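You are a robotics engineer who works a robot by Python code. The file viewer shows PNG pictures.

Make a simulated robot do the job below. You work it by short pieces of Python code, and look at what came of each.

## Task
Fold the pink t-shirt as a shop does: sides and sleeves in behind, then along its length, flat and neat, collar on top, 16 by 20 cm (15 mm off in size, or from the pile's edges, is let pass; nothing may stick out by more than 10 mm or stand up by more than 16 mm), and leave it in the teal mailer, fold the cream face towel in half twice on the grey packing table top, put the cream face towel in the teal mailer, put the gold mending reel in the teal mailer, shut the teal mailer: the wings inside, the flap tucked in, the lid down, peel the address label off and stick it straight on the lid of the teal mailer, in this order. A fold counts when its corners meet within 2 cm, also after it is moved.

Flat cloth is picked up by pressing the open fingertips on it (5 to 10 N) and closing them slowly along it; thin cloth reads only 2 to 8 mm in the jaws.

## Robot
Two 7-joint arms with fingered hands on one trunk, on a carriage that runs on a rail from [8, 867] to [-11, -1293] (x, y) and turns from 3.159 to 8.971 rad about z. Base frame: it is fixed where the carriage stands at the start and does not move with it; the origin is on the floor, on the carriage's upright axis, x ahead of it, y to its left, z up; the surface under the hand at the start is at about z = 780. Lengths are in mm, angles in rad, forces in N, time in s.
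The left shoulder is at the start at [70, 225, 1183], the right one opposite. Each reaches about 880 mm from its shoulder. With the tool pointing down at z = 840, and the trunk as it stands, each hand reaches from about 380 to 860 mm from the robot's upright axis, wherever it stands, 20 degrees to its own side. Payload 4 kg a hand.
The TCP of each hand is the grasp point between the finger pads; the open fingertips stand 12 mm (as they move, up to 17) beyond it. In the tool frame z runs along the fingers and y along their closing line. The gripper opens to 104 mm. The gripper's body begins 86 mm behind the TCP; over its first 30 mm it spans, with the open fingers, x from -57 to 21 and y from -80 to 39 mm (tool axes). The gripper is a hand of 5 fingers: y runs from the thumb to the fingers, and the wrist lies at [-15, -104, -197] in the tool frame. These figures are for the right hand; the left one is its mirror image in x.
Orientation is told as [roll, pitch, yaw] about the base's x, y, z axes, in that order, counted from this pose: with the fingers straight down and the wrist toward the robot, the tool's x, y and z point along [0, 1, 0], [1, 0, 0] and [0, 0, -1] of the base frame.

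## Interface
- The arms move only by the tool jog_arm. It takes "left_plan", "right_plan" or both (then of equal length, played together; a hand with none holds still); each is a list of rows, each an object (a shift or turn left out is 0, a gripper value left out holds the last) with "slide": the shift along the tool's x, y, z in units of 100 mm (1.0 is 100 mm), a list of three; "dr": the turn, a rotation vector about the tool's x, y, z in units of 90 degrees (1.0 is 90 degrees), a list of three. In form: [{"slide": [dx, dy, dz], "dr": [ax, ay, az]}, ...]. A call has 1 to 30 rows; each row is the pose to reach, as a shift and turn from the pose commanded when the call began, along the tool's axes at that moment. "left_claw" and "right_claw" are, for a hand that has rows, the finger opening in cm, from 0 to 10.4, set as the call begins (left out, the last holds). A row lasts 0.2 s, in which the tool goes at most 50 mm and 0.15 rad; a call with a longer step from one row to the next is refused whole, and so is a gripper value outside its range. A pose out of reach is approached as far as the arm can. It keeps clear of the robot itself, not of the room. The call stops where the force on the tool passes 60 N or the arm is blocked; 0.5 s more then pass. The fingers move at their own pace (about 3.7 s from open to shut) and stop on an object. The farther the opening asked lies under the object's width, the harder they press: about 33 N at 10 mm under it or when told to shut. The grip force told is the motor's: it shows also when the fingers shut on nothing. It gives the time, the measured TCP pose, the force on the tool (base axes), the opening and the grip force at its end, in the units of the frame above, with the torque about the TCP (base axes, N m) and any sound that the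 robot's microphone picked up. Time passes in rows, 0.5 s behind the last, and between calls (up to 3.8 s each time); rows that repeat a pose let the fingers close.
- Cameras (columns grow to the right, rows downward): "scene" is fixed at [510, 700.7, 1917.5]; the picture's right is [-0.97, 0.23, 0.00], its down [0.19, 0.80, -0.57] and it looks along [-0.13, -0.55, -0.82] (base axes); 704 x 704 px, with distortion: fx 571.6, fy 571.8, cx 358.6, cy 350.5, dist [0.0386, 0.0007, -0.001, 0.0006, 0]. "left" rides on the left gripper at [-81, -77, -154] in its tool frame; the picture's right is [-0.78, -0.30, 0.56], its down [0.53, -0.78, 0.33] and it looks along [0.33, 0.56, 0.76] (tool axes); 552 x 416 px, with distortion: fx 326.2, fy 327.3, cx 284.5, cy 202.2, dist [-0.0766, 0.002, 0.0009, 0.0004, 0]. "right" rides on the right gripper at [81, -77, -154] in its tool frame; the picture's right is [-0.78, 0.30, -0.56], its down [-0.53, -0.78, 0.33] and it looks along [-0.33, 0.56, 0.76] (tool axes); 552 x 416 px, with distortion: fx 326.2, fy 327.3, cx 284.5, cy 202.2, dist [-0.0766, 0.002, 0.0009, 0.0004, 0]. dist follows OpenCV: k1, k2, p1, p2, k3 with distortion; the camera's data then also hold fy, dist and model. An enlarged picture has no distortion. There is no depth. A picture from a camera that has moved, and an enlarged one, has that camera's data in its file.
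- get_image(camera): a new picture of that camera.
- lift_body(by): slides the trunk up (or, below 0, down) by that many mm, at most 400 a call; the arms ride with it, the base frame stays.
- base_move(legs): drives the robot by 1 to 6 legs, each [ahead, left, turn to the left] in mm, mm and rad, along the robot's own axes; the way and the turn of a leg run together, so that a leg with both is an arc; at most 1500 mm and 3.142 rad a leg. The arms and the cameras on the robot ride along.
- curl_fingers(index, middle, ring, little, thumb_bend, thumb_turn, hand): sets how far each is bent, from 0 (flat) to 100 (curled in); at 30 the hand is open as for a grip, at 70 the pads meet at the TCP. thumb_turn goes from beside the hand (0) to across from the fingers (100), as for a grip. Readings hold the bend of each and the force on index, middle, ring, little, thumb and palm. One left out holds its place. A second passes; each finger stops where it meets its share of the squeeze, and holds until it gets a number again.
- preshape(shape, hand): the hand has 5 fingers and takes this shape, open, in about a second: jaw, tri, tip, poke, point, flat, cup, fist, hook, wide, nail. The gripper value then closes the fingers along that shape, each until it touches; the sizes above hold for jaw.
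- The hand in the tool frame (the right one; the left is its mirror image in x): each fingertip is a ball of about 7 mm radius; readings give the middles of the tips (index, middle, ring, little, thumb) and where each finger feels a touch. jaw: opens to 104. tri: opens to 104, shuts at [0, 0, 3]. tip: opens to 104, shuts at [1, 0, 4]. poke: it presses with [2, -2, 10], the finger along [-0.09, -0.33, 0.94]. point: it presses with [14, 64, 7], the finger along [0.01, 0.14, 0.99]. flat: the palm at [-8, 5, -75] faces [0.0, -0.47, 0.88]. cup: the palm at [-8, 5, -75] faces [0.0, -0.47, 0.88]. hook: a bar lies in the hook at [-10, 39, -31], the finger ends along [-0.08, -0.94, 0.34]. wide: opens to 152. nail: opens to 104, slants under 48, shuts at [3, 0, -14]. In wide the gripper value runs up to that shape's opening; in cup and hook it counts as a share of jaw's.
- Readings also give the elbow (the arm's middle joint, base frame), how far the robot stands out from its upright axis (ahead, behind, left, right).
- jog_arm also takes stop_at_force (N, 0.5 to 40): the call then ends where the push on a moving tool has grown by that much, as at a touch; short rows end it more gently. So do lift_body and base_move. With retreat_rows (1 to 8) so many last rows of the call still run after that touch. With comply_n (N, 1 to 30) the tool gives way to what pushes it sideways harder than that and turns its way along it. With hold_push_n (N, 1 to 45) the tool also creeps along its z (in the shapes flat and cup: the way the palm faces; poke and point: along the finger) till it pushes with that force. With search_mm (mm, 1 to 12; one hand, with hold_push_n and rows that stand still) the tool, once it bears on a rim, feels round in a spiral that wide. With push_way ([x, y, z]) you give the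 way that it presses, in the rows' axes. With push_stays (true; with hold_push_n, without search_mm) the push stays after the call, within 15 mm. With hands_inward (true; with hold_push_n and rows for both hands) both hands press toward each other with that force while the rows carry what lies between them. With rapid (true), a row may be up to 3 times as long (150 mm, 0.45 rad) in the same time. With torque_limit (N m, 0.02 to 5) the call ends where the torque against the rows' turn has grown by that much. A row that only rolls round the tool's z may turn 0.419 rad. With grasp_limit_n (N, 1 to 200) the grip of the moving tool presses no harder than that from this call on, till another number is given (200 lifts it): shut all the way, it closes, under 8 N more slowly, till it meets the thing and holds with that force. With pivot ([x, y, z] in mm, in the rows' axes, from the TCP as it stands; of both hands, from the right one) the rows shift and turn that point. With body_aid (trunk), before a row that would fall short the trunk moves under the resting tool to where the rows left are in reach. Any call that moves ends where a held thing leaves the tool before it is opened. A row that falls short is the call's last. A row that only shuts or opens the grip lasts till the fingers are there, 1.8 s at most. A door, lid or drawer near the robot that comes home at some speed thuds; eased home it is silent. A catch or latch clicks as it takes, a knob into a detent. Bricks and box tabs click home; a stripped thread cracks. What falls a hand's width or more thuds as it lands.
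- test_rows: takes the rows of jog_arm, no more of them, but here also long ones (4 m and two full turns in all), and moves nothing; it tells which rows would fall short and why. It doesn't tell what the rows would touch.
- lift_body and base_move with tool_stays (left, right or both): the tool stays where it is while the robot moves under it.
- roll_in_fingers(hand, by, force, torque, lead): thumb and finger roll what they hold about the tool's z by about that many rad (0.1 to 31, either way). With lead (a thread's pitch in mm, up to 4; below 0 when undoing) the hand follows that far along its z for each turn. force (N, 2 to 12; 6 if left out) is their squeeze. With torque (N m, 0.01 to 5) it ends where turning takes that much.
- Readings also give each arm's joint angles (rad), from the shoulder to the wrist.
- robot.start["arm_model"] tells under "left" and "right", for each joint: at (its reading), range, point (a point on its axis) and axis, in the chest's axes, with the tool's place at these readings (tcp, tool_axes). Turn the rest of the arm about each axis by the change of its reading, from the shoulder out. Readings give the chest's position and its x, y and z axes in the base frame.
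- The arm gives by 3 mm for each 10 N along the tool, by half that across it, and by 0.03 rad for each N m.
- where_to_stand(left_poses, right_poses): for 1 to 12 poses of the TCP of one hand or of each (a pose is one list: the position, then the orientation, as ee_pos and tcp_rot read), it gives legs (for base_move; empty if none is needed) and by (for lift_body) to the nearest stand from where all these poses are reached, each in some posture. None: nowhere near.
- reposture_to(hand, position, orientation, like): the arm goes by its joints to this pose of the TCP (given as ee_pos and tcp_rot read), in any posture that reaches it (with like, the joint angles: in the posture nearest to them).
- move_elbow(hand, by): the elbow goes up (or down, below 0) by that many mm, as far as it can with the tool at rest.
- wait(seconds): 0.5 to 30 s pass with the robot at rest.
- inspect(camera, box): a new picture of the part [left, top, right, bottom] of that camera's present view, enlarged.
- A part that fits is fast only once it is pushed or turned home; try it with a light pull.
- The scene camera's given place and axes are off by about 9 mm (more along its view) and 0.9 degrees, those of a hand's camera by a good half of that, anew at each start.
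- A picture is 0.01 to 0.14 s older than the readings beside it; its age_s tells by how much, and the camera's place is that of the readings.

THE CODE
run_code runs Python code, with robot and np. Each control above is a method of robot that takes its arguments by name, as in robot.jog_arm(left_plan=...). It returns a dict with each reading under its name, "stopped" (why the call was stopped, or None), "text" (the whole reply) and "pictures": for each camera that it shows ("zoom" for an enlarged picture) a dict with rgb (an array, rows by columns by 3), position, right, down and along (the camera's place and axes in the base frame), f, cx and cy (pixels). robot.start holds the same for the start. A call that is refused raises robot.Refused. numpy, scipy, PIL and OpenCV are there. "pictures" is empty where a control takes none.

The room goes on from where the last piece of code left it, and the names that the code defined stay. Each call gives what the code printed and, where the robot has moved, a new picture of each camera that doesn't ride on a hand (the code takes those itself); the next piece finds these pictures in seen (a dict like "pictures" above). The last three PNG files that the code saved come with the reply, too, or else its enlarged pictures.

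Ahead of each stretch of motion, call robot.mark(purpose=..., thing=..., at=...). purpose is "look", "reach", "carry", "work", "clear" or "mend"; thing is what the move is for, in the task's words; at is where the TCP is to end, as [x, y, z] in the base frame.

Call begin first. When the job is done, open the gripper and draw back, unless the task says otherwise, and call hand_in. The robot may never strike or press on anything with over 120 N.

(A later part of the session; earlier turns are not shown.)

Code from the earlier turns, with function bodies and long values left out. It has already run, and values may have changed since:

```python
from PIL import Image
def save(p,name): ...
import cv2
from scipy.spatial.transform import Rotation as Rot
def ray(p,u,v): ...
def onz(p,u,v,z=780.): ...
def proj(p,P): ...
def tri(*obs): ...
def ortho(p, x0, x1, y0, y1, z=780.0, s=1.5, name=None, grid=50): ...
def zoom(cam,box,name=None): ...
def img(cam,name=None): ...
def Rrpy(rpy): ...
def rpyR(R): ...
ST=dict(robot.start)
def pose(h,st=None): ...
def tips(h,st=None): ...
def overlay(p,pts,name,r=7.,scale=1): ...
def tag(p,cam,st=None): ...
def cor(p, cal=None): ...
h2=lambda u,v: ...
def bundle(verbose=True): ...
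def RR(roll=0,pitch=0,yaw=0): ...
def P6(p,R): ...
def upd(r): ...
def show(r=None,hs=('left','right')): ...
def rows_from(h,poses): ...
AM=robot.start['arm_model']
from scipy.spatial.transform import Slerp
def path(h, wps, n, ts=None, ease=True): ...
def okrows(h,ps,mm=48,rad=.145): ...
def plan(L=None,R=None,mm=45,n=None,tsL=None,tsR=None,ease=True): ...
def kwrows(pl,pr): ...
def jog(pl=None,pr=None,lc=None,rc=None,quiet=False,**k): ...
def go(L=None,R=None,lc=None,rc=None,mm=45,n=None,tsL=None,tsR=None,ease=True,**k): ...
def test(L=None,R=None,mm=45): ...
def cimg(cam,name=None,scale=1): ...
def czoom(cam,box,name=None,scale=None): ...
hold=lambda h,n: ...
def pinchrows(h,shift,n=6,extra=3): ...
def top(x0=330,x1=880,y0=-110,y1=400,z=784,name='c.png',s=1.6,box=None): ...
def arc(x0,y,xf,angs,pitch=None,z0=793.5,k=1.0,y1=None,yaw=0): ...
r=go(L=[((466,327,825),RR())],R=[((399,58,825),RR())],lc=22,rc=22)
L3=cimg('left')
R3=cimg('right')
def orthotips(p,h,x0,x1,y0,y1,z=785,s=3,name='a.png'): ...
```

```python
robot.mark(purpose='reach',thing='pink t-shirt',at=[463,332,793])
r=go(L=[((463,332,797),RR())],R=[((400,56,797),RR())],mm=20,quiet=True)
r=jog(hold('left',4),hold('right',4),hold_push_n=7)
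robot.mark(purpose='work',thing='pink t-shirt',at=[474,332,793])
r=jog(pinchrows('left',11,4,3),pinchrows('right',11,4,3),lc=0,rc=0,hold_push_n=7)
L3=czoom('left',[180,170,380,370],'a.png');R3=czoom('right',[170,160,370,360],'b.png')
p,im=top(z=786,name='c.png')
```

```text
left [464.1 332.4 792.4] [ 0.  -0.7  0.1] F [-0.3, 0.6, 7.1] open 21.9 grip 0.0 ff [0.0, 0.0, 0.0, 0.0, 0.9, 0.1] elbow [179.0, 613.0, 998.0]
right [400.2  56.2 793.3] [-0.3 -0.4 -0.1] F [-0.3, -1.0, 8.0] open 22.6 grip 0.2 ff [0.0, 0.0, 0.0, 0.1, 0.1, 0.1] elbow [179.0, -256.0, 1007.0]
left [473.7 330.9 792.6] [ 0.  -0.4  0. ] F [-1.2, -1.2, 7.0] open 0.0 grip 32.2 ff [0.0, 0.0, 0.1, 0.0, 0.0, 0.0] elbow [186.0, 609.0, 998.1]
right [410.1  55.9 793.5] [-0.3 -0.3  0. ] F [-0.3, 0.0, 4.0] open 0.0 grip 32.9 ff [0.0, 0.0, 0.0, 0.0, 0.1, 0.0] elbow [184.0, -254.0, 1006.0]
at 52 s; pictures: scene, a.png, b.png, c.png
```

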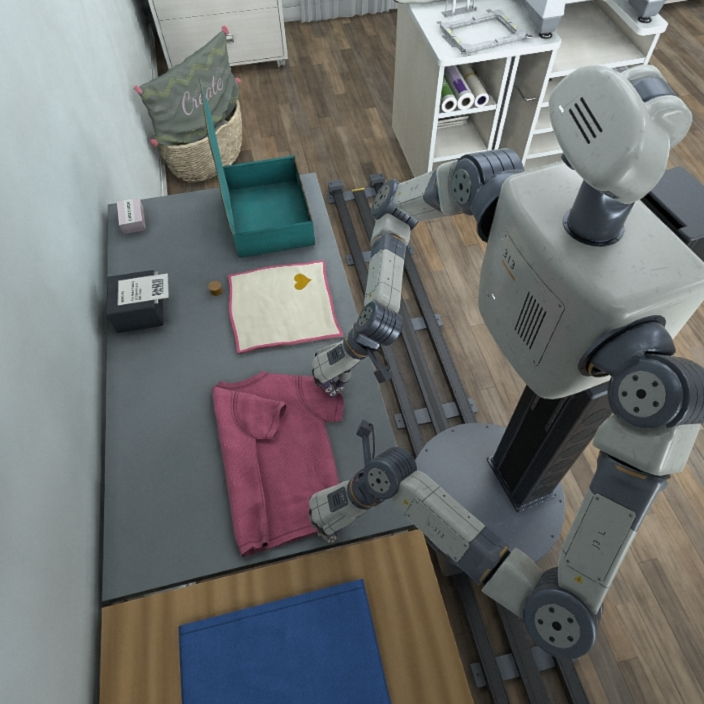

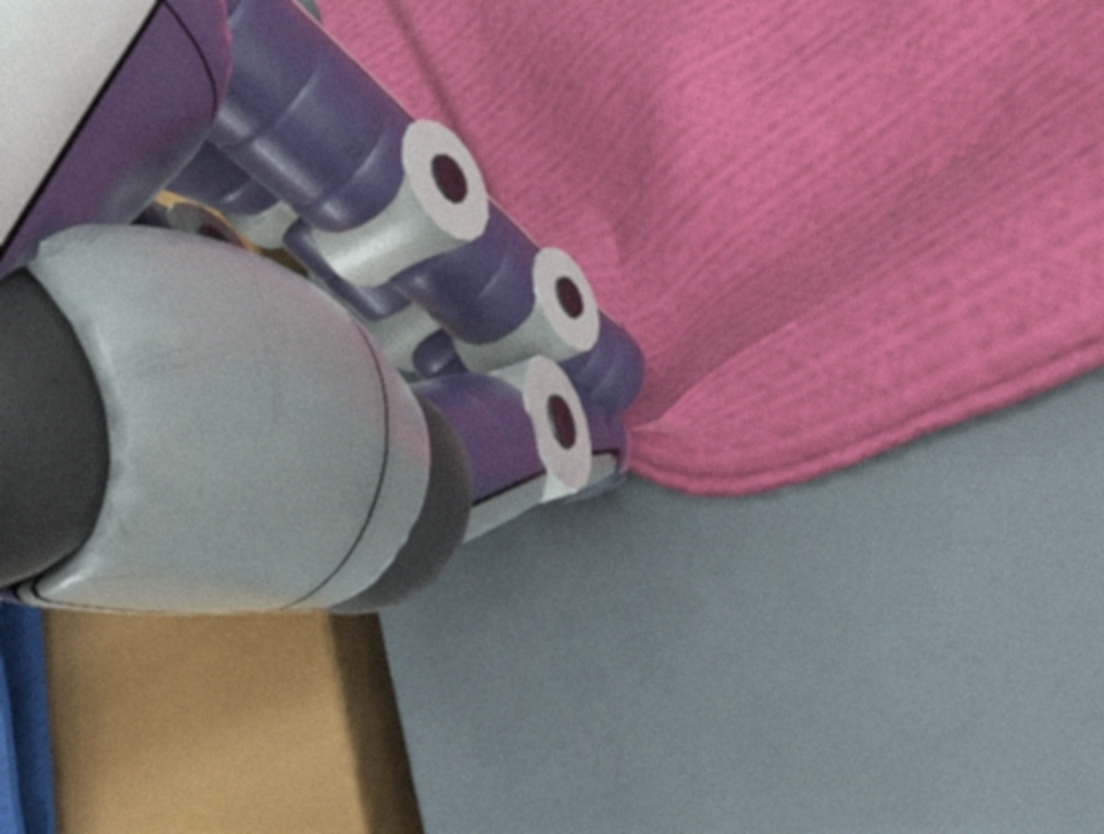

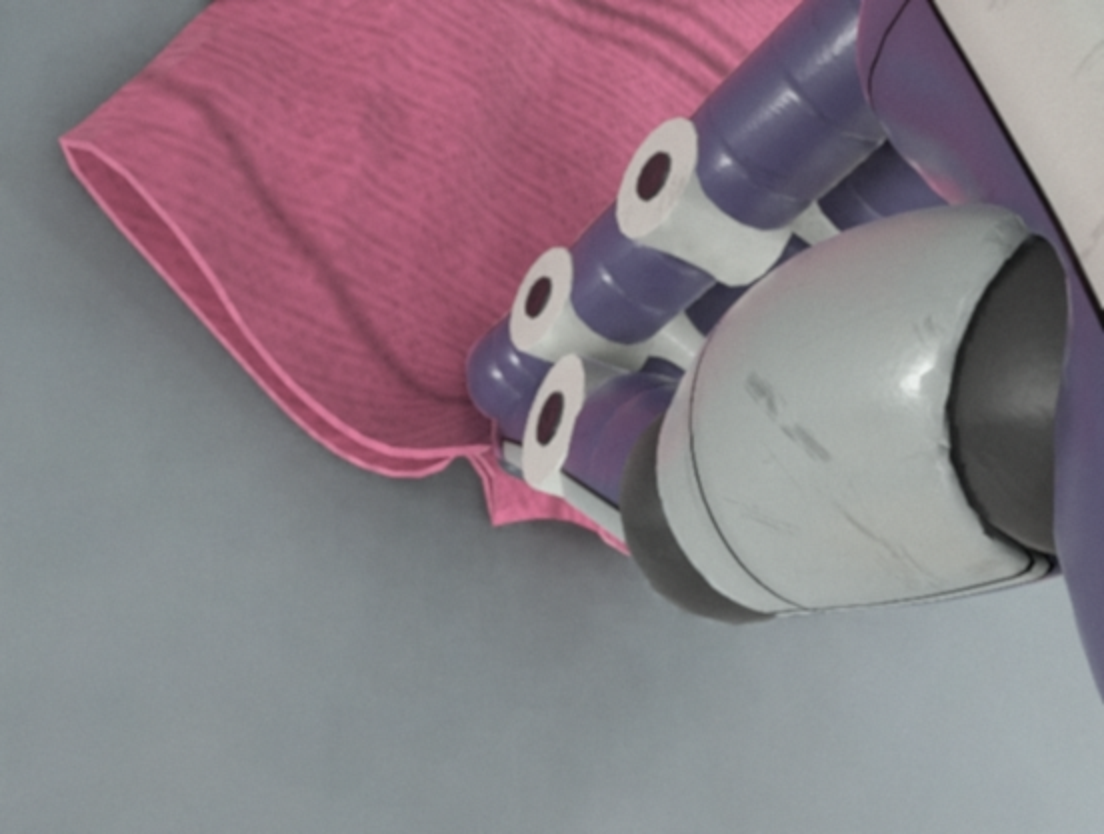

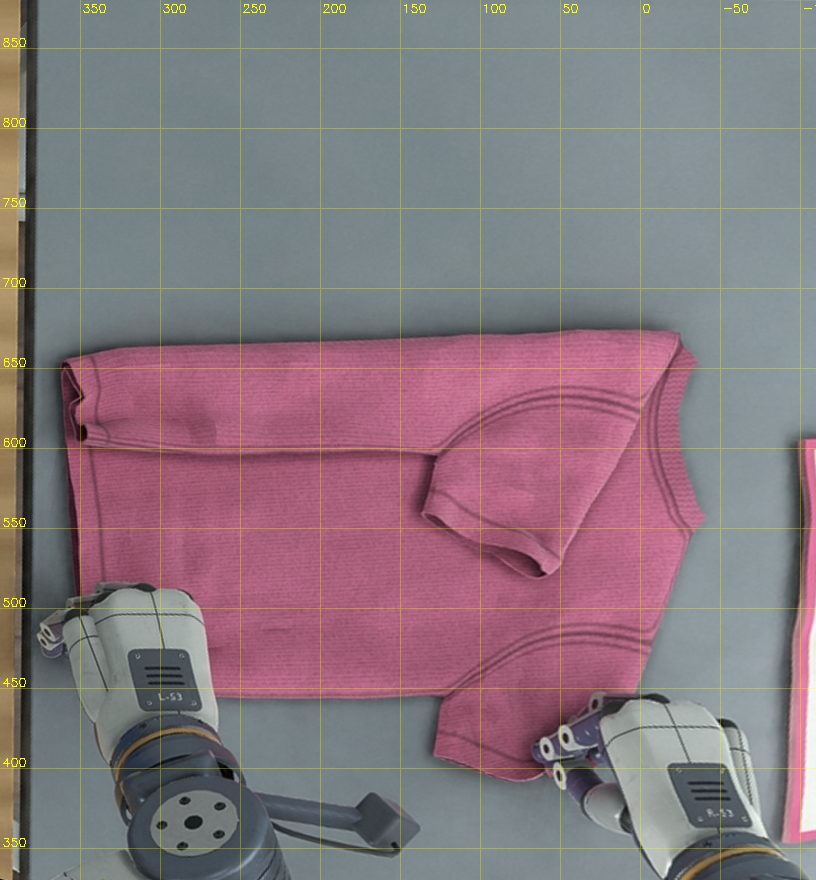

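```python
robot.mark(purpose='work',thing='pink t-shirt',at=[585,59,836])
ts=[.2,.4,.6,.8,1]
r=go(L=[((477,332,803),RR()),((486,333,814),RR(0,2,0)),((500,334,821),RR(0,8,0)),((513,335,821),RR(0,16,0)),((523,335,816),RR(0,24,0))],
     R=[((430,56,836),RR()),((466,57,866),RR(0,2,0)),((513,57,877),RR(0,8,0)),((555,58,865),RR(0,16,0)),((585,59,836),RR(0,24,0))],n=18,tsL=ts,tsR=ts)
p,im=top(z=788,name='c.png')
L3=cimg('left','a.png',2);R3=cimg('right','b.png',2)
```

```text
left [523.7 336.3 812.7] [-0.2 24.2  0. ] F [0.3, -0.7, 0.3] open 0.0 grip 32.9 ff [0.0, 0.0, 0.0, 0.0, 0.1, 0.1] elbow [266.0, 561.0, 1031.0]
right [586.4  58.9 833.1] [ 0.  23.9  0. ] F [-0.2, 0.1, -0.1] open 0.0 grip 33.6 ff [0.0, 0.0, 0.0, 0.0, 0.1, 0.0] elbow [327.0, -162.0, 1026.0]
at 56 s; pictures: scene, c.png, a.png, b.png
```

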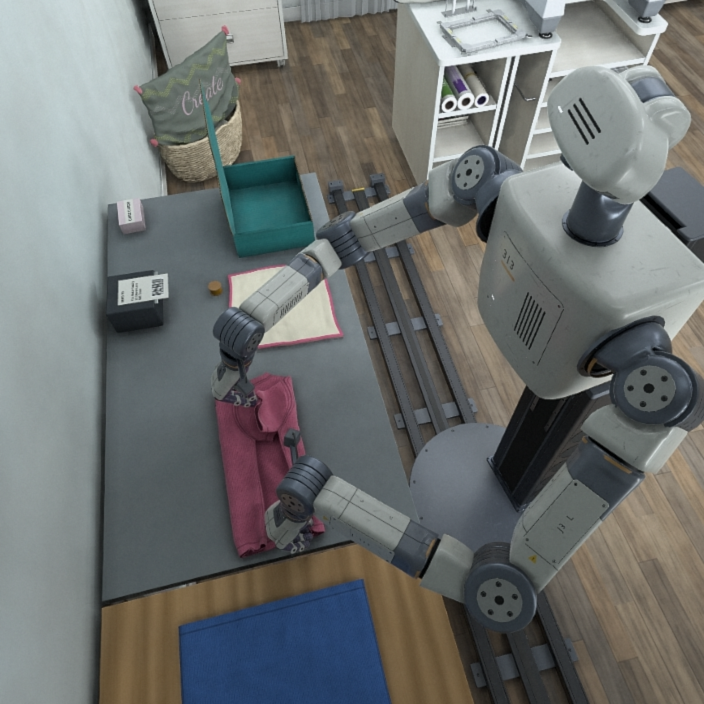

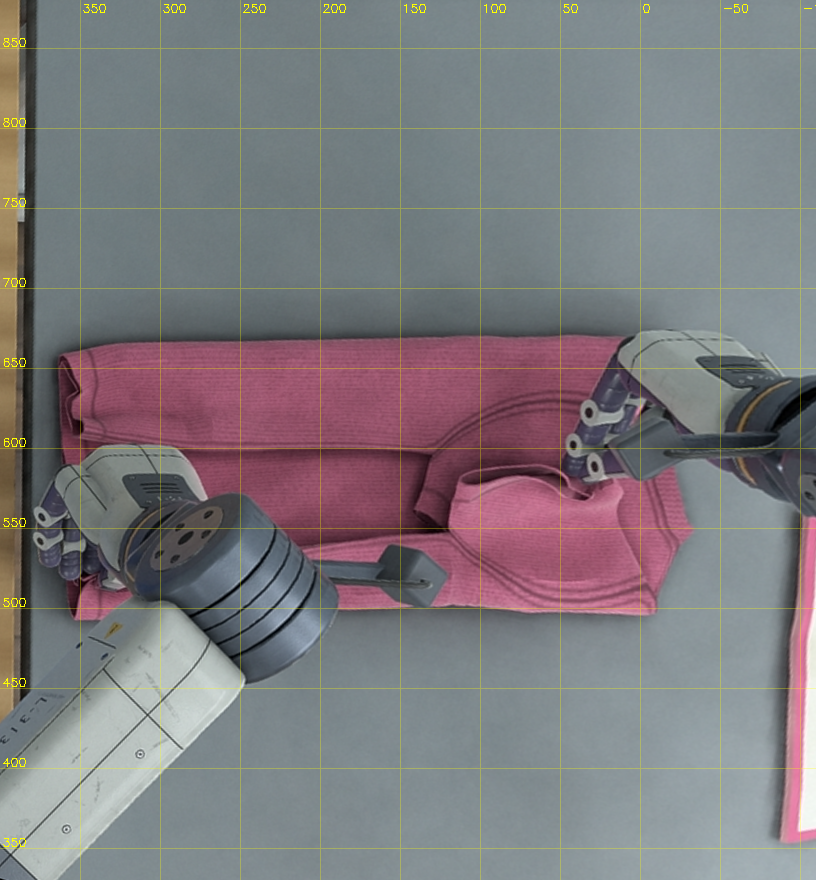

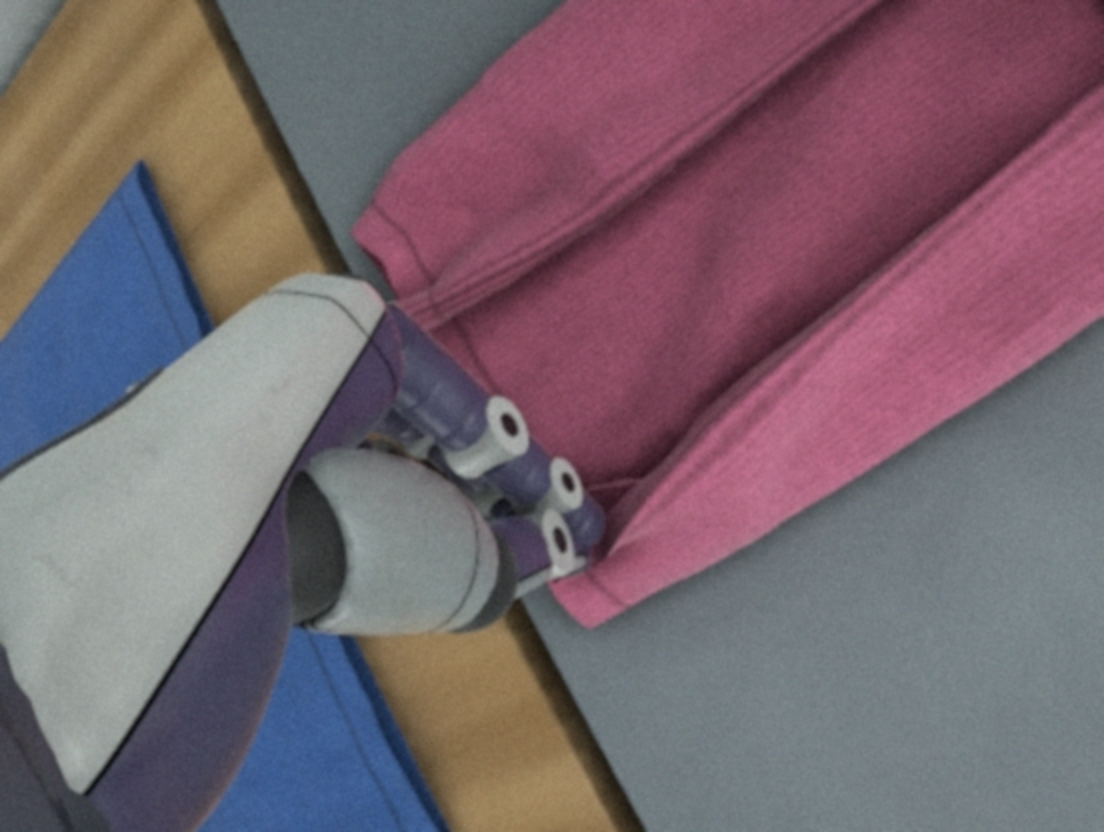

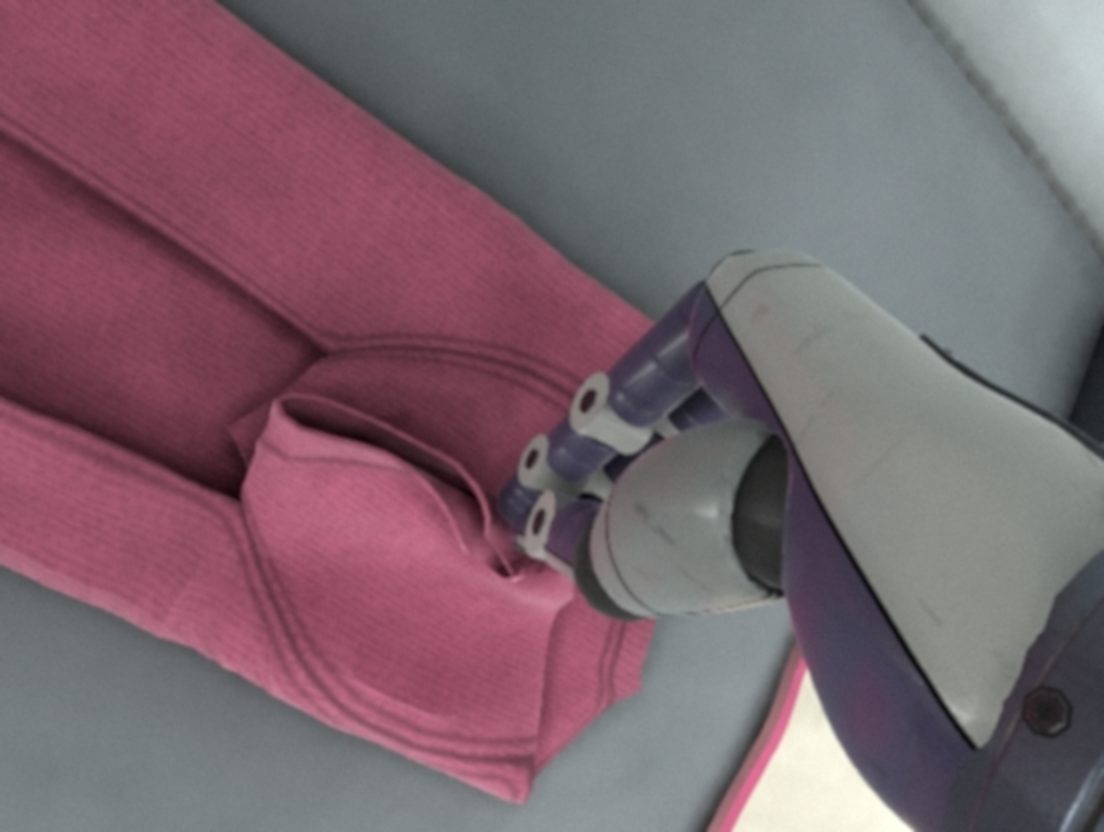

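```python
robot.mark(purpose='work',thing='pink t-shirt',at=[620,60,818])
r=go(L=[((533,335,813),RR(0,26,0)),((541,335,810),RR(0,26,0))],R=[((606,59,828),RR(0,26,0)),((620,59,818),RR(0,26,0))],n=6,tsL=[.5,1],tsR=[.5,1])
p,im=top(z=790,name='c.png')
L3=cimg('left','a.png',2);R3=cimg('right','b.png',2)
```

```text
left [541.6 334.9 809.4] [ 0.3 26.   0.2] F [0.5, -0.7, 0.4] open 0.0 grip 33.4 ff [0.0, 0.1, 0.1, 0.0, 0.1, 0.0] elbow [280.0, 545.0, 1036.0]
right [619.8  59.8 818.2] [ 0.  26.3 -0.1] F [-0.1, 0.2, 0.1] open 0.0 grip 32.8 ff [0.0, 0.0, 0.1, 0.1, 0.0, 0.0] elbow [348.0, -134.0, 1033.0]
at 58 s; pictures: scene, c.png, a.png, b.png
```

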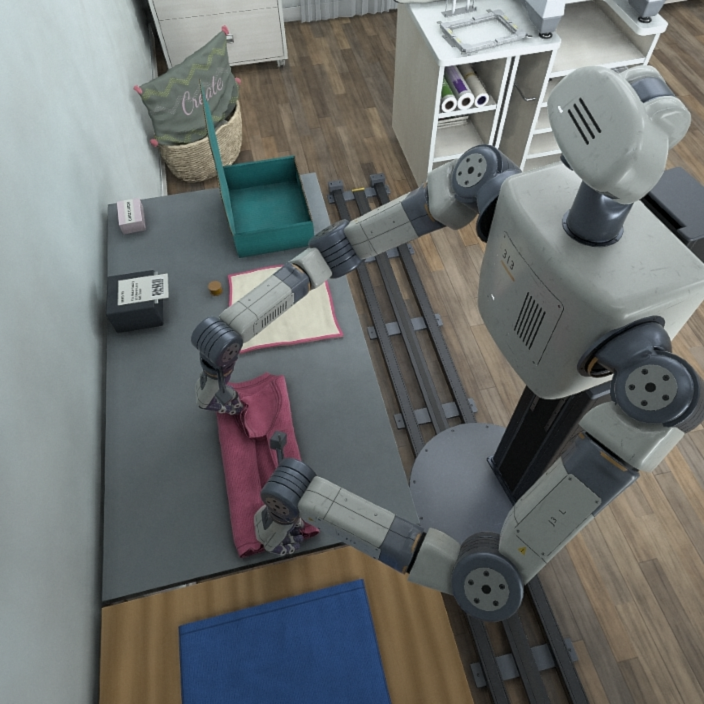

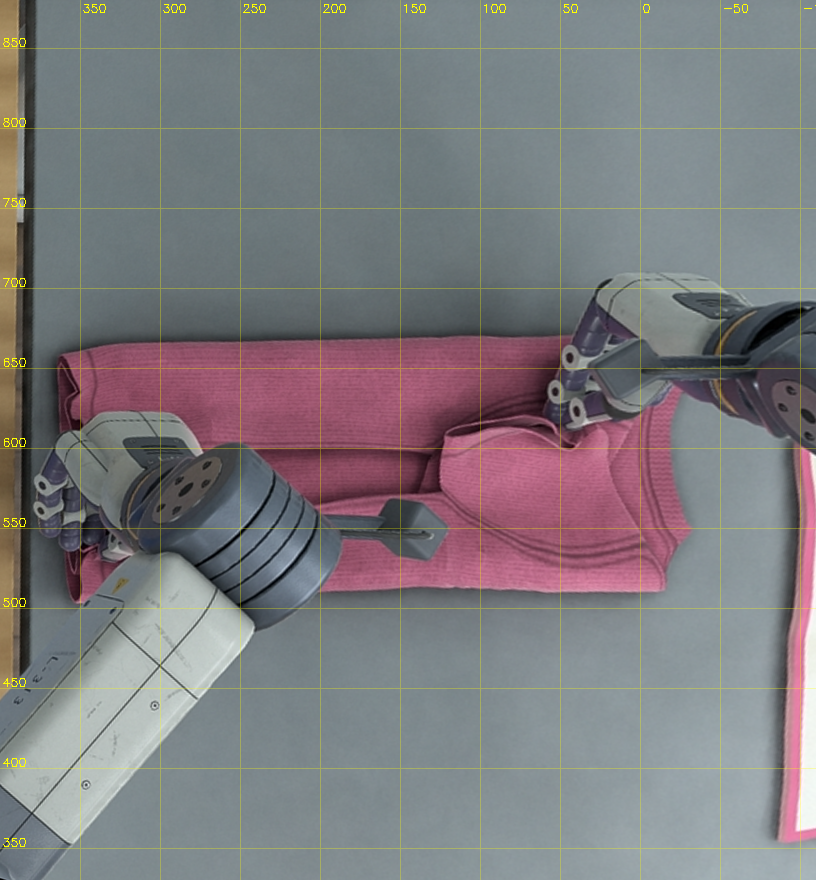

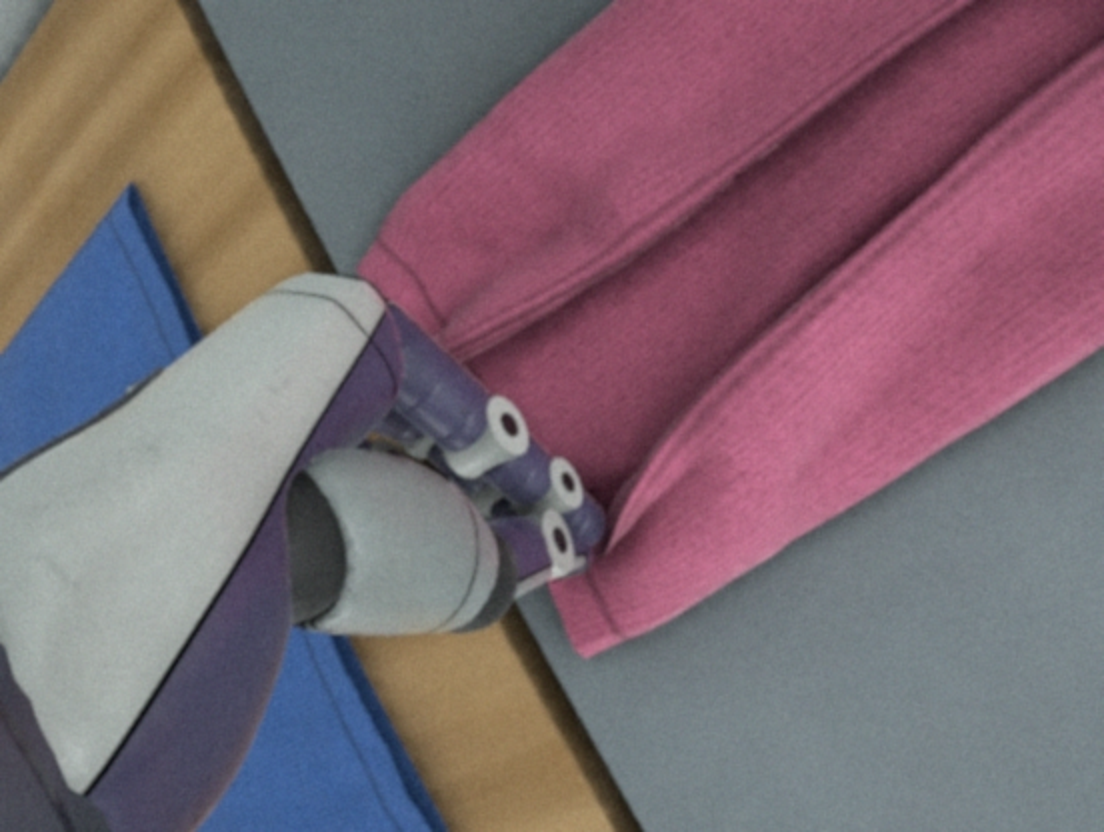

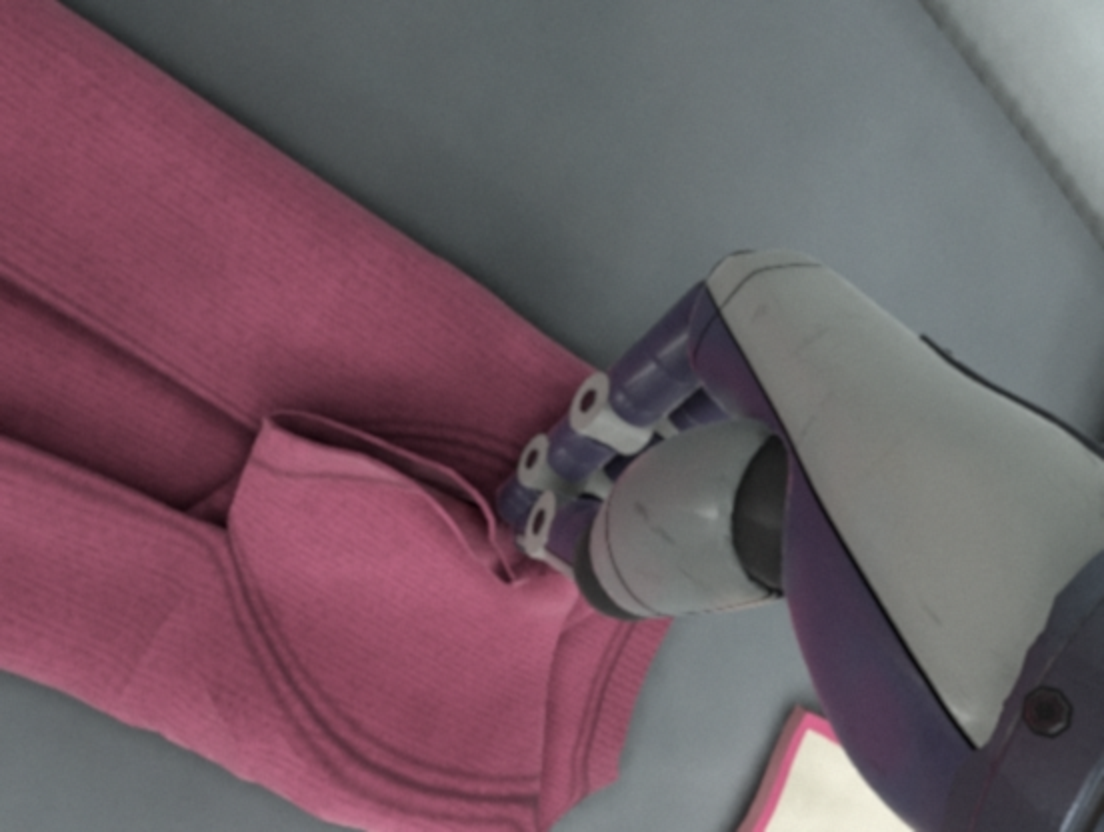

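```python
robot.mark(purpose='clear',thing='pink t-shirt',at=[640,57,820])
r=go(L=[((558,335,815),RR(0,10,0))],R=[((640,57,820),RR(0,8,0))],n=5,lc=30,rc=30)
p,im=top(z=790,name='c.png')
L3=cimg('left','a.png',2);R3=cimg('right','b.png',2)
print(tips('left'),tips('right'))
```

```text
left [557.4 335.2 815.5] [-0.2 10.   0. ] F [0.1, -0.3, 0.1] open 28.1 grip 0.0 ff [0.1, 0.1, 0.0, 0.1, 0.0, 0.0] elbow [256.0, 571.0, 1027.0]
right [640.1  56.9 820.1] [0.1 8.  0.5] F [0.0, 0.1, 0.1] open 29.4 grip 0.1 ff [0.0, 0.0, 0.0, 0.0, 0.0, 0.0] elbow [318.0, -164.0, 1019.0]
[[578.7 329.7 807.8]
 [578.  345.8 807.9]
 [578.2 362.7 811.1]
 [582.8 378.4 822.9]
 [534.2 334.9 815.8]] [[660.9  62.9 812.7]
 [661.6  46.3 813.5]
 [662.7  28.4 816.6]
 [666.8  14.2 828.4]
 [616.5  57.4 819.9]]
at 60 s; pictures: scene, c.png, a.png, b.png
```

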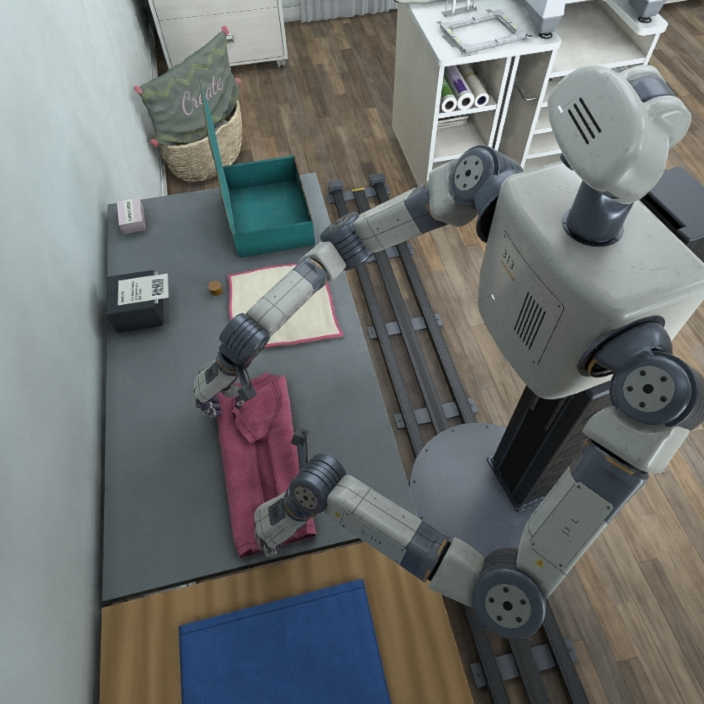

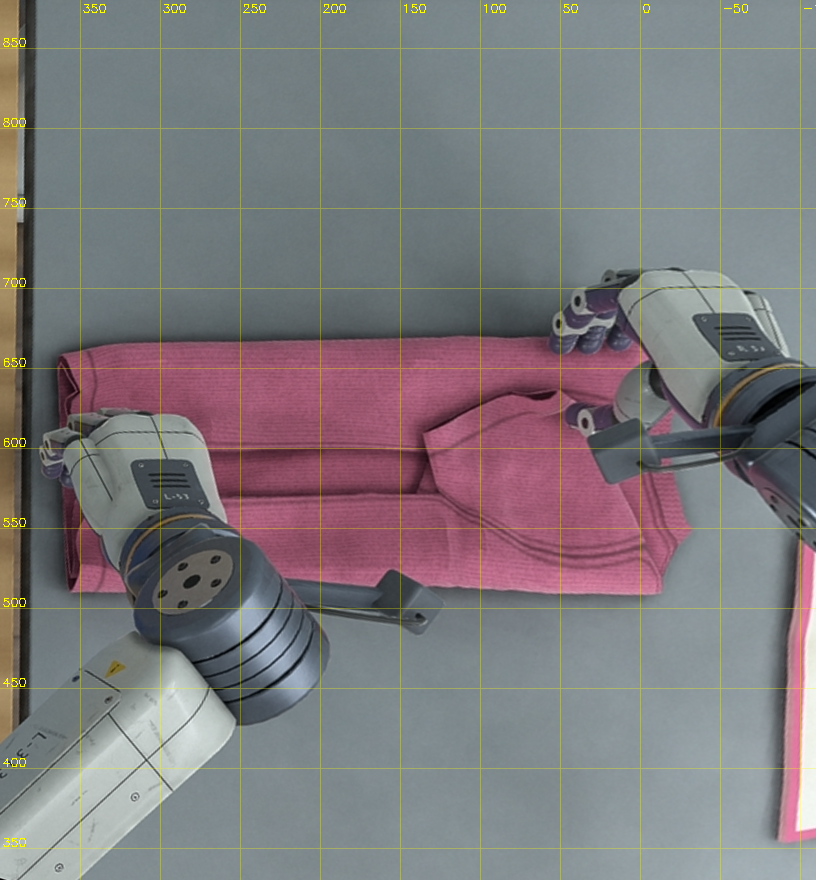

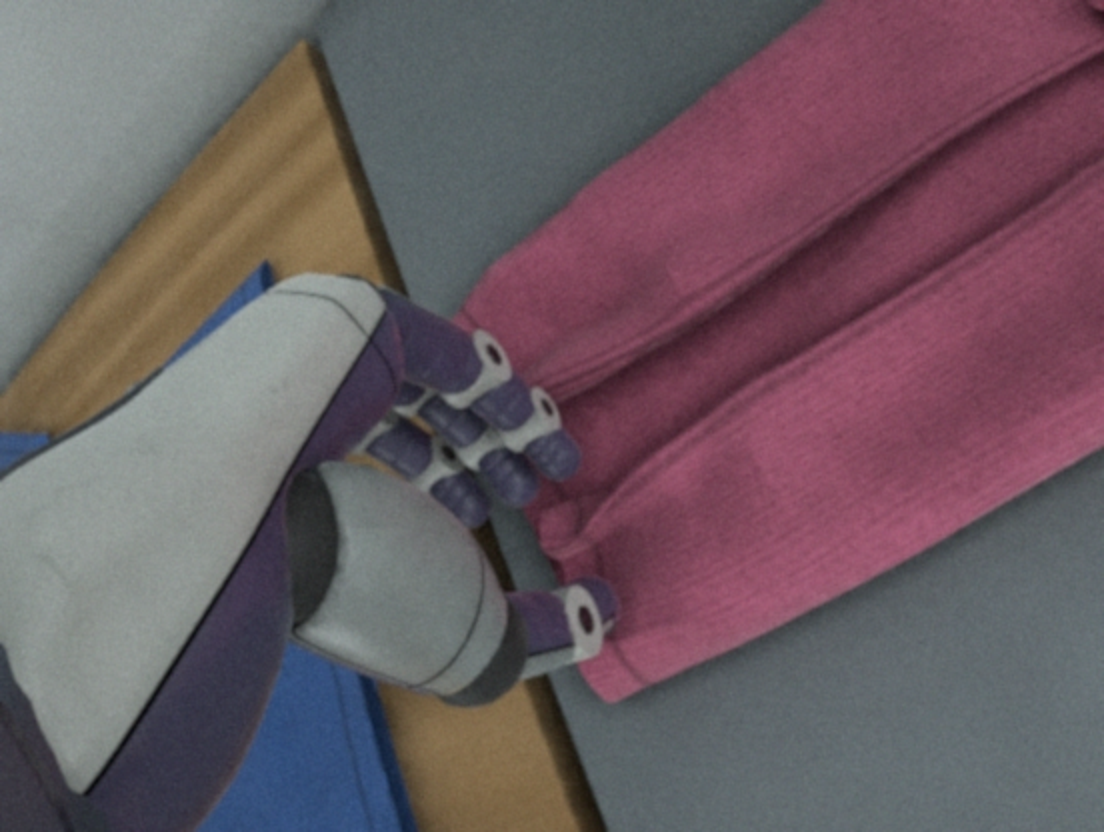

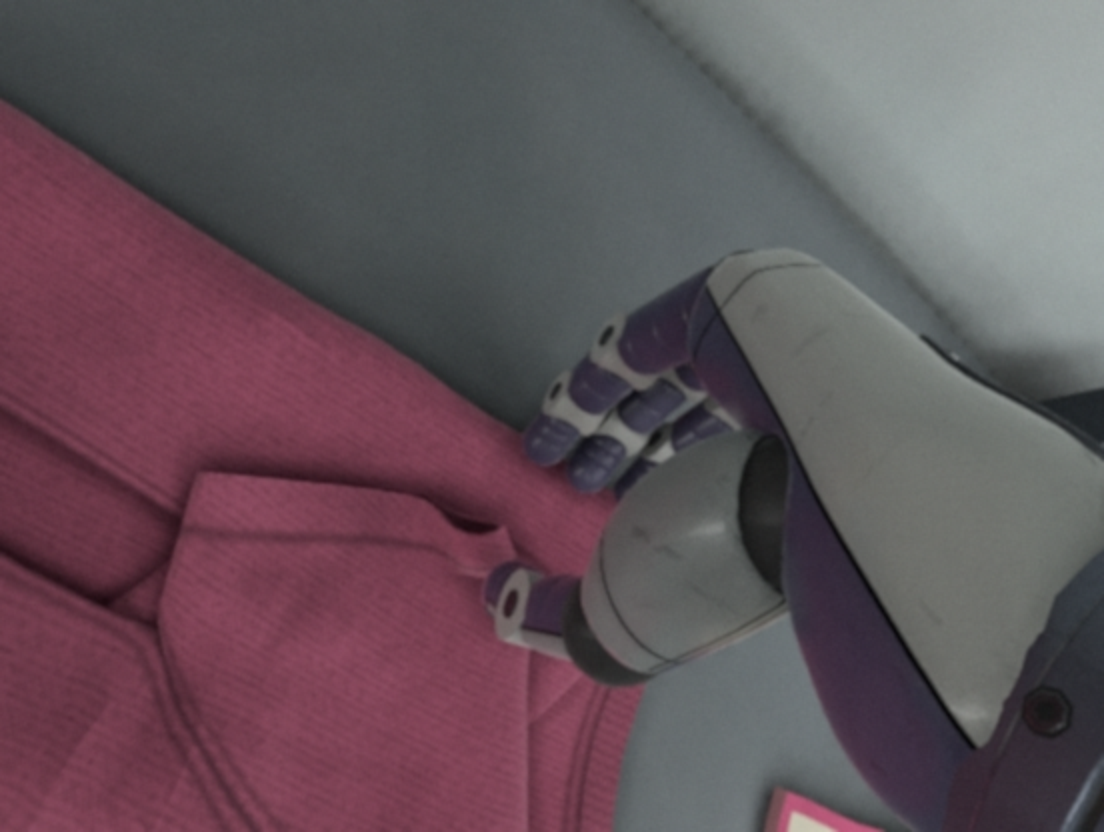

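```python
def RX(a): return Rot.from_euler('x',a,degrees=True).as_matrix()
def RY(a): return Rot.from_euler('y',a,degrees=True).as_matrix()
def RZ(a): return Rot.from_euler('z',a,degrees=True).as_matrix()
def wts(L=None,R=None):
    kw={}
    if L: kw['left_poses']=[P6(*w) for w in L]
    if R: kw['right_poses']=[P6(*w) for w in R]
    w=robot.where_to_stand(**kw); print(w['text'].replace('\n',' ')); return w
for yw in (60,70,80):
    Lp=[((652,5,797),RR(0,0,-yw)),((650,176,930),RX(-10)@RR(0,0,-yw)),((645,308,825),RX(-28)@RR(0,0,-yw)),((625,335,805),RR(0,0,-yw))]
    Rp=[((528,8,797),RR(0,0,yw)),((528,176,930),RX(-10)@RR(0,0,yw)),((525,308,825),RX(-28)@RR(0,0,yw)),((535,335,805),RR(0,0,yw))]
    wts(Lp,Rp)
print(ST['chest position'],ST['robot x, y, heading'])
print(ST['left_joint angles'],ST['right_joint angles'])
```

```text
legs: [[0.0, 0.0, -0.262]] by: -300.0
legs: [[3.3, 21.1, 0.0], [0.0, 0.0, -0.262]] by: -300.0
legs: [[-4.5, -29.4, 0.0], [0.0, 0.0, -0.262]] by: -200.0
[1.6, 190.1, 1242.8] [3.0, 190.1, 0.146]
[0.805, 0.398, -1.122, 1.527, 0.527, -1.29, 0.85] [0.66, 0.567, -0.792, 1.494, 0.483, -1.272, 0.77]
at 60 s; pictures: scene
```

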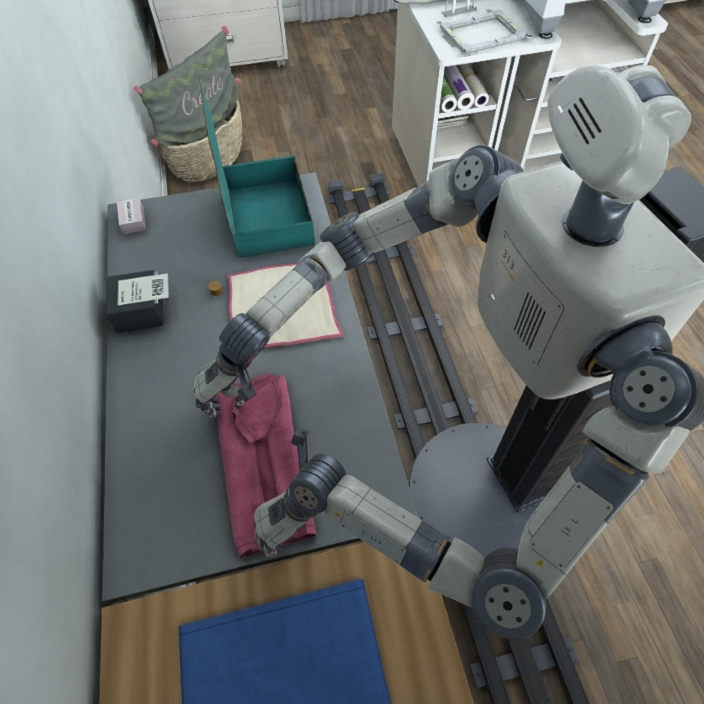

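```python
def fk(h,q):
    m=AM[h]; R=np.eye(3); t=np.zeros(3); pts=[];axs=[]
    for i in range(7):
        a=np.array(m['axis'][i]); p=np.array(m['point'][i])
        pts.append(R@p+t); axs.append(R@a)
        Q=Rot.from_rotvec(a/np.linalg.norm(a)*(q[i]-m['at'][i])).as_matrix()
        t=t+R@(p-Q@p); R=R@Q
    return R@np.array(m['tcp'])+t, R@np.array(m['tool_axes']).T, np.array(pts), np.array(axs)
def chest(stand=None):
    if stand is None: return np.array(ST['chest position'],float),np.array(ST['chest axes']).T
    y,hd,z=stand; return np.array([0.009*y,y,z]),RZ(np.degrees(hd))
def ik(h,p,R,q0,stand=None,it=60):
    c,A=chest(stand); p=A.T@(np.array(p,float)-c); R=A.T@R; q=np.array(q0,float); rg=np.array(AM[h]['range']); mid=rg.mean(1); hw=(rg[:,1]-rg[:,0])/2
    for k in range(it):
        t,Q,pts,axs=fk(h,q); e=np.r_[(p-t)/300,Rot.from_matrix(R@Q.T).as_rotvec()]
        J=np.vstack([np.cross(axs,t-pts).T/300,axs.T])
        if np.linalg.norm(e)<1e-3 and k>3: break
        Ji=J.T@np.linalg.inv(J@J.T+1e-3*np.eye(6)); u=(q-mid)/hw
        dq=Ji@e+(np.eye(7)-Ji@J)@(-0.05*u**7)
        q=np.clip(q+dq*min(1,.3/np.abs(dq).max()),rg[:,0]+.02,rg[:,1]-.02)
    t,Q,pts,axs=fk(h,q); e=np.linalg.norm(p-t)+300*Rot.from_matrix(R@Q.T).magnitude()
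    return q,e,pts@A.T+c,np.min(hw-np.abs(q-mid))
def follow(h,wps,stand=None,q0=None,start=None,pr=True):
    q=np.array(q0 if q0 is not None else ST[h+'_joint angles']); c,A=chest(stand); t,Q,_,_=fk(h,q); prev=(A@t+c,A@Q); out=[]
    for p,R in wps:
        sl=Slerp([0,1],Rot.from_matrix(np.array([prev[1],R])))
        for s in np.linspace(0,1,7)[1:]:
            q,e,pts,mg=ik(h,prev[0]+(np.array(p)-prev[0])*s,sl(s).as_matrix(),q,stand,25)
        prev=(np.array(p,float),R); out.append((q,e,pts,mg))
        if pr: print(h,np.array(p),'err',round(e,1),'q',np.round(q,2).tolist(),'elb',pts[3].round(),'wr',pts[5].round())
    return out
yw=70
Lp=[((652,5,797),RR(0,0,-yw)),((650,176,930),RX(-10)@RR(0,0,-yw)),((645,308,825),RX(-28)@RR(0,0,-yw)),((625,335,805),RR(0,0,-yw))]
Rp=[((528,8,797),RR(0,0,yw)),((528,176,930),RX(-10)@RR(0,0,yw)),((525,308,825),RX(-28)@RR(0,0,yw)),((535,335,805),RR(0,0,yw))]
for st in [(190,-0.15,1130),(170,-.1,1130),(210,-.2,1150)]:
    print(st); follow('left',Lp,st); follow('right',Rp,st)
```

```text
(190, -0.15, 1130)
left [652   5 797] err 0.0 q [1.14, 0.02, -1.11, 0.85, 1.21, -1.0, -0.42] elb [413. 344. 997.] wr [630. 108. 994.]
left [650 176 930] err 0.0 q [1.12, 0.53, -0.89, 1.39, 1.47, -1.18, -0.42] elb [ 402.  518. 1011.] wr [ 628.  312. 1106.]
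left [645 308 825] err 0.0 q [0.71, 0.72, -0.6, 1.26, 1.91, -1.08, -1.04] elb [318. 589. 941.] wr [623. 492. 951.]
left [625 335 805] err 0.0 q [0.86, 0.81, -0.85, 1.47, 1.48, -1.15, -0.68] elb [332. 607. 980.] wr [ 603.  438. 1002.]
right [528   8 797] err 0.0 q [0.86, 0.61, -0.93, 1.59, 1.39, -1.22, -0.67] elb [ 233. -258.  952.] wr [506. -95. 994.]
right [528 176 930] err 0.0 q [1.23, 0.21, -1.08, 1.58, 1.23, -1.48, -0.17] elb [ 346. -143. 1026.] wr [ 506.  109. 1142.]
right [525 308 825] err 0.0 q [1.26, -0.28, -1.41, 1.06, 1.05, -1.43, -0.11] elb [ 358.   24. 1035.] wr [ 503.  309. 1048.]
right [535 335 805] err 0.0 q [1.09, -0.09, -1.29, 1.22, 1.12, -1.04, -0.19] elb [342. -38. 978.] wr [ 513.  232. 1002.]
(170, -0.1, 1130)
left [652   5 797] err 0.0 q [1.15, -0.01, -1.11, 0.83, 1.23, -1.0, -0.46] elb [403. 335. 998.] wr [630. 108. 994.]
left [650 176 930] err 0.0 q [1.14, 0.5, -0.9, 1.35, 1.49, -1.19, -0.47] elb [ 391.  506. 1013.] wr [ 628.  312. 1106.]
left [645 308 825] err 0.0 q [0.76, 0.67, -0.62, 1.19, 1.91, -1.14, -1.08] elb [312. 569. 943.] wr [623. 492. 951.]
left [625 335 805] err 0.0 q [0.89, 0.77, -0.86, 1.41, 1.49, -1.17, -0.74] elb [322. 590. 979.] wr [ 603.  438. 1002.]
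right [528   8 797] err 0.0 q [0.84, 0.65, -0.92, 1.64, 1.37, -1.19, -0.61] elb [ 244. -275.  951.] wr [506. -95. 994.]
right [528 176 930] err 0.0 q [1.22, 0.22, -1.08, 1.6, 1.21, -1.49, -0.12] elb [ 360. -151. 1024.] wr [ 506.  109. 1142.]
right [525 308 825] err 0.0 q [1.26, -0.28, -1.4, 1.04, 1.04, -1.44, -0.09] elb [ 366.   20. 1035.] wr [ 503.  309. 1048.]
right [535 335 805] err 0.0 q [1.09, -0.08, -1.29, 1.22, 1.09, -1.04, -0.14] elb [353. -45. 978.] wr [ 513.  232. 1002.]
(210, -0.2, 1150)
left [652   5 797] err 0.0 q [1.12, 0.03, -1.11, 0.83, 1.19, -0.95, -0.4] elb [ 418.  348. 1009.] wr [630. 108. 994.]
left [650 176 930] err 0.0 q [1.08, 0.57, -0.9, 1.43, 1.44, -1.13, -0.39] elb [ 410.  531. 1023.] wr [ 628.  312. 1106.]
left [645 308 825] err 0.0 q [0.65, 0.76, -0.6, 1.29, 1.93, -1.02, -1.05] elb [323. 604. 956.] wr [623. 492. 951.]
left [625 335 805] err 0.0 q [0.81, 0.85, -0.86, 1.5, 1.46, -1.08, -0.64] elb [340. 621. 996.] wr [ 603.  438. 1002.]
right [528   8 797] err 0.0 q [0.87, 0.57, -0.95, 1.5, 1.41, -1.2, -0.77] elb [ 220. -237.  968.] wr [506. -95. 994.]
right [528 176 930] err 0.0 q [1.2, 0.2, -1.1, 1.55, 1.23, -1.45, -0.24] elb [ 327. -136. 1037.] wr [ 506.  109. 1142.]
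right [525 308 825] err 0.0 q [1.22, -0.29, -1.43, 1.05, 1.03, -1.4, -0.16] elb [ 345.   31. 1044.] wr [ 503.  309. 1048.]
right [535 335 805] err 0.0 q [1.05, -0.11, -1.3, 1.18, 1.13, -1.02, -0.27] elb [325. -28. 988.] wr [ 513.  232. 1002.]
at 60 s; pictures: none, as the robot has not moved
```

```python
def prerot(p,R,dh,dz=0,dy=0):
    b=np.array([*ST['robot x, y, heading'][:2],0.]); Q=RZ(-np.degrees(dh))
    return Q@(np.array(p,float)-[0,dy,dz]-b)+b, Q@R
Lh=prerot((652,5,850),RR(0,0,-70),-0.296,-110); Rh=prerot((528,8,850),RR(0,0,70),-0.296,-110); print(Lh[0],Rh[0])
Lw=[((562,333,850),RR(0,8,-3)),Lh]; Rw=[((640,57,860),RR(0,6,3)),((575,85,935),RR(0,2,50)),Rh]
r=test(L=Lw,R=Rw)
if 'every row is in reach' in r['text']:
    robot.mark(purpose='reach',thing='pink t-shirt',at=[652,5,850])
    r=go(L=Lw,R=Rw,lc=22,rc=22)
    r=upd(robot.base_move(legs=[[0,0,-0.296]])); show(r)
    r=upd(robot.lift_body(by=-110)); show(r); print(ST['chest position'],ST['robot x, y, heading'])
    p,im=top(z=792,name='c.png')
    L3=cimg('left','a.png',2);R3=cimg('right','b.png',2)
```

```text
[677.8 202.4 960. ] [558.3 169.1 960. ]
15 every row is in reach
left fingertips at the last pose, as now bent (base frame): [[687.0, 181.0, 955.0], [700.0, 192.0, 955.0], [714.0, 202.0, 959.0], [727.0, 209.0, 971.0], [664.0, 221.0, 956.0]]
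right fingertips at the last pose, as now bent (base frame): [[554.0, 191.0, 955.0], [571.0, 190.0, 955.0], [588.0, 189.0, 959.0], [603.0, 192.0, 971.0], [557.0, 146.0, 956.0]]
left [678.2 201.7 959.2] [  0.2   0.2 -52.9] F [0.1, 0.1, -0.1] open 20.2 grip 0.1 ff [0.0, 0.1, 0.0, 0.1, 0.0, 0.0] elbow [356.0, 461.0, 1125.0]
right [559.  169.  959.6] [-0.2 -0.1 86.7] F [0.0, 0.1, 0.1] open 23.9 grip 0.0 ff [0.0, 0.0, 0.0, 0.1, 0.0, 0.0] elbow [361.0, -167.0, 1073.0]
left [653.1   7.7 959.3] [  0.2   0.1 -69.5] F [-0.1, -0.1, 0.0] open 20.2 grip 0.1 ff [0.1, 0.0, 0.1, 0.1, 0.1, 0.0] elbow [418.0, 349.0, 1125.0]
right [529.2  10.  959.7] [-0.2 -0.1 69.9] F [0.3, 0.1, 0.1] open 23.9 grip 0.1 ff [0.0, 0.0, 0.0, 0.0, 0.0, 0.0] elbow [244.0, -256.0, 1073.0]
left [653.2   8.4 850. ] [  0.2   0.1 -69.5] F [0.0, 0.0, 0.1] open 20.2 grip 0.1 ff [0.0, 0.0, 0.1, 0.0, 0.1, 0.0] elbow [419.0, 349.0, 1015.0]
right [529.   10.4 850.9] [-0.3 -0.1 69.9] F [0.0, 0.1, 0.0] open 23.9 grip 0.1 ff [0.1, 0.1, 0.0, 0.0, 0.0, 0.0] elbow [244.0, -255.0, 963.0]
[1.1, 190.1, 1132.6] [-0.0, 185.4, -0.147]
at 67 s; pictures: scene, c.png, a.png, b.png
```

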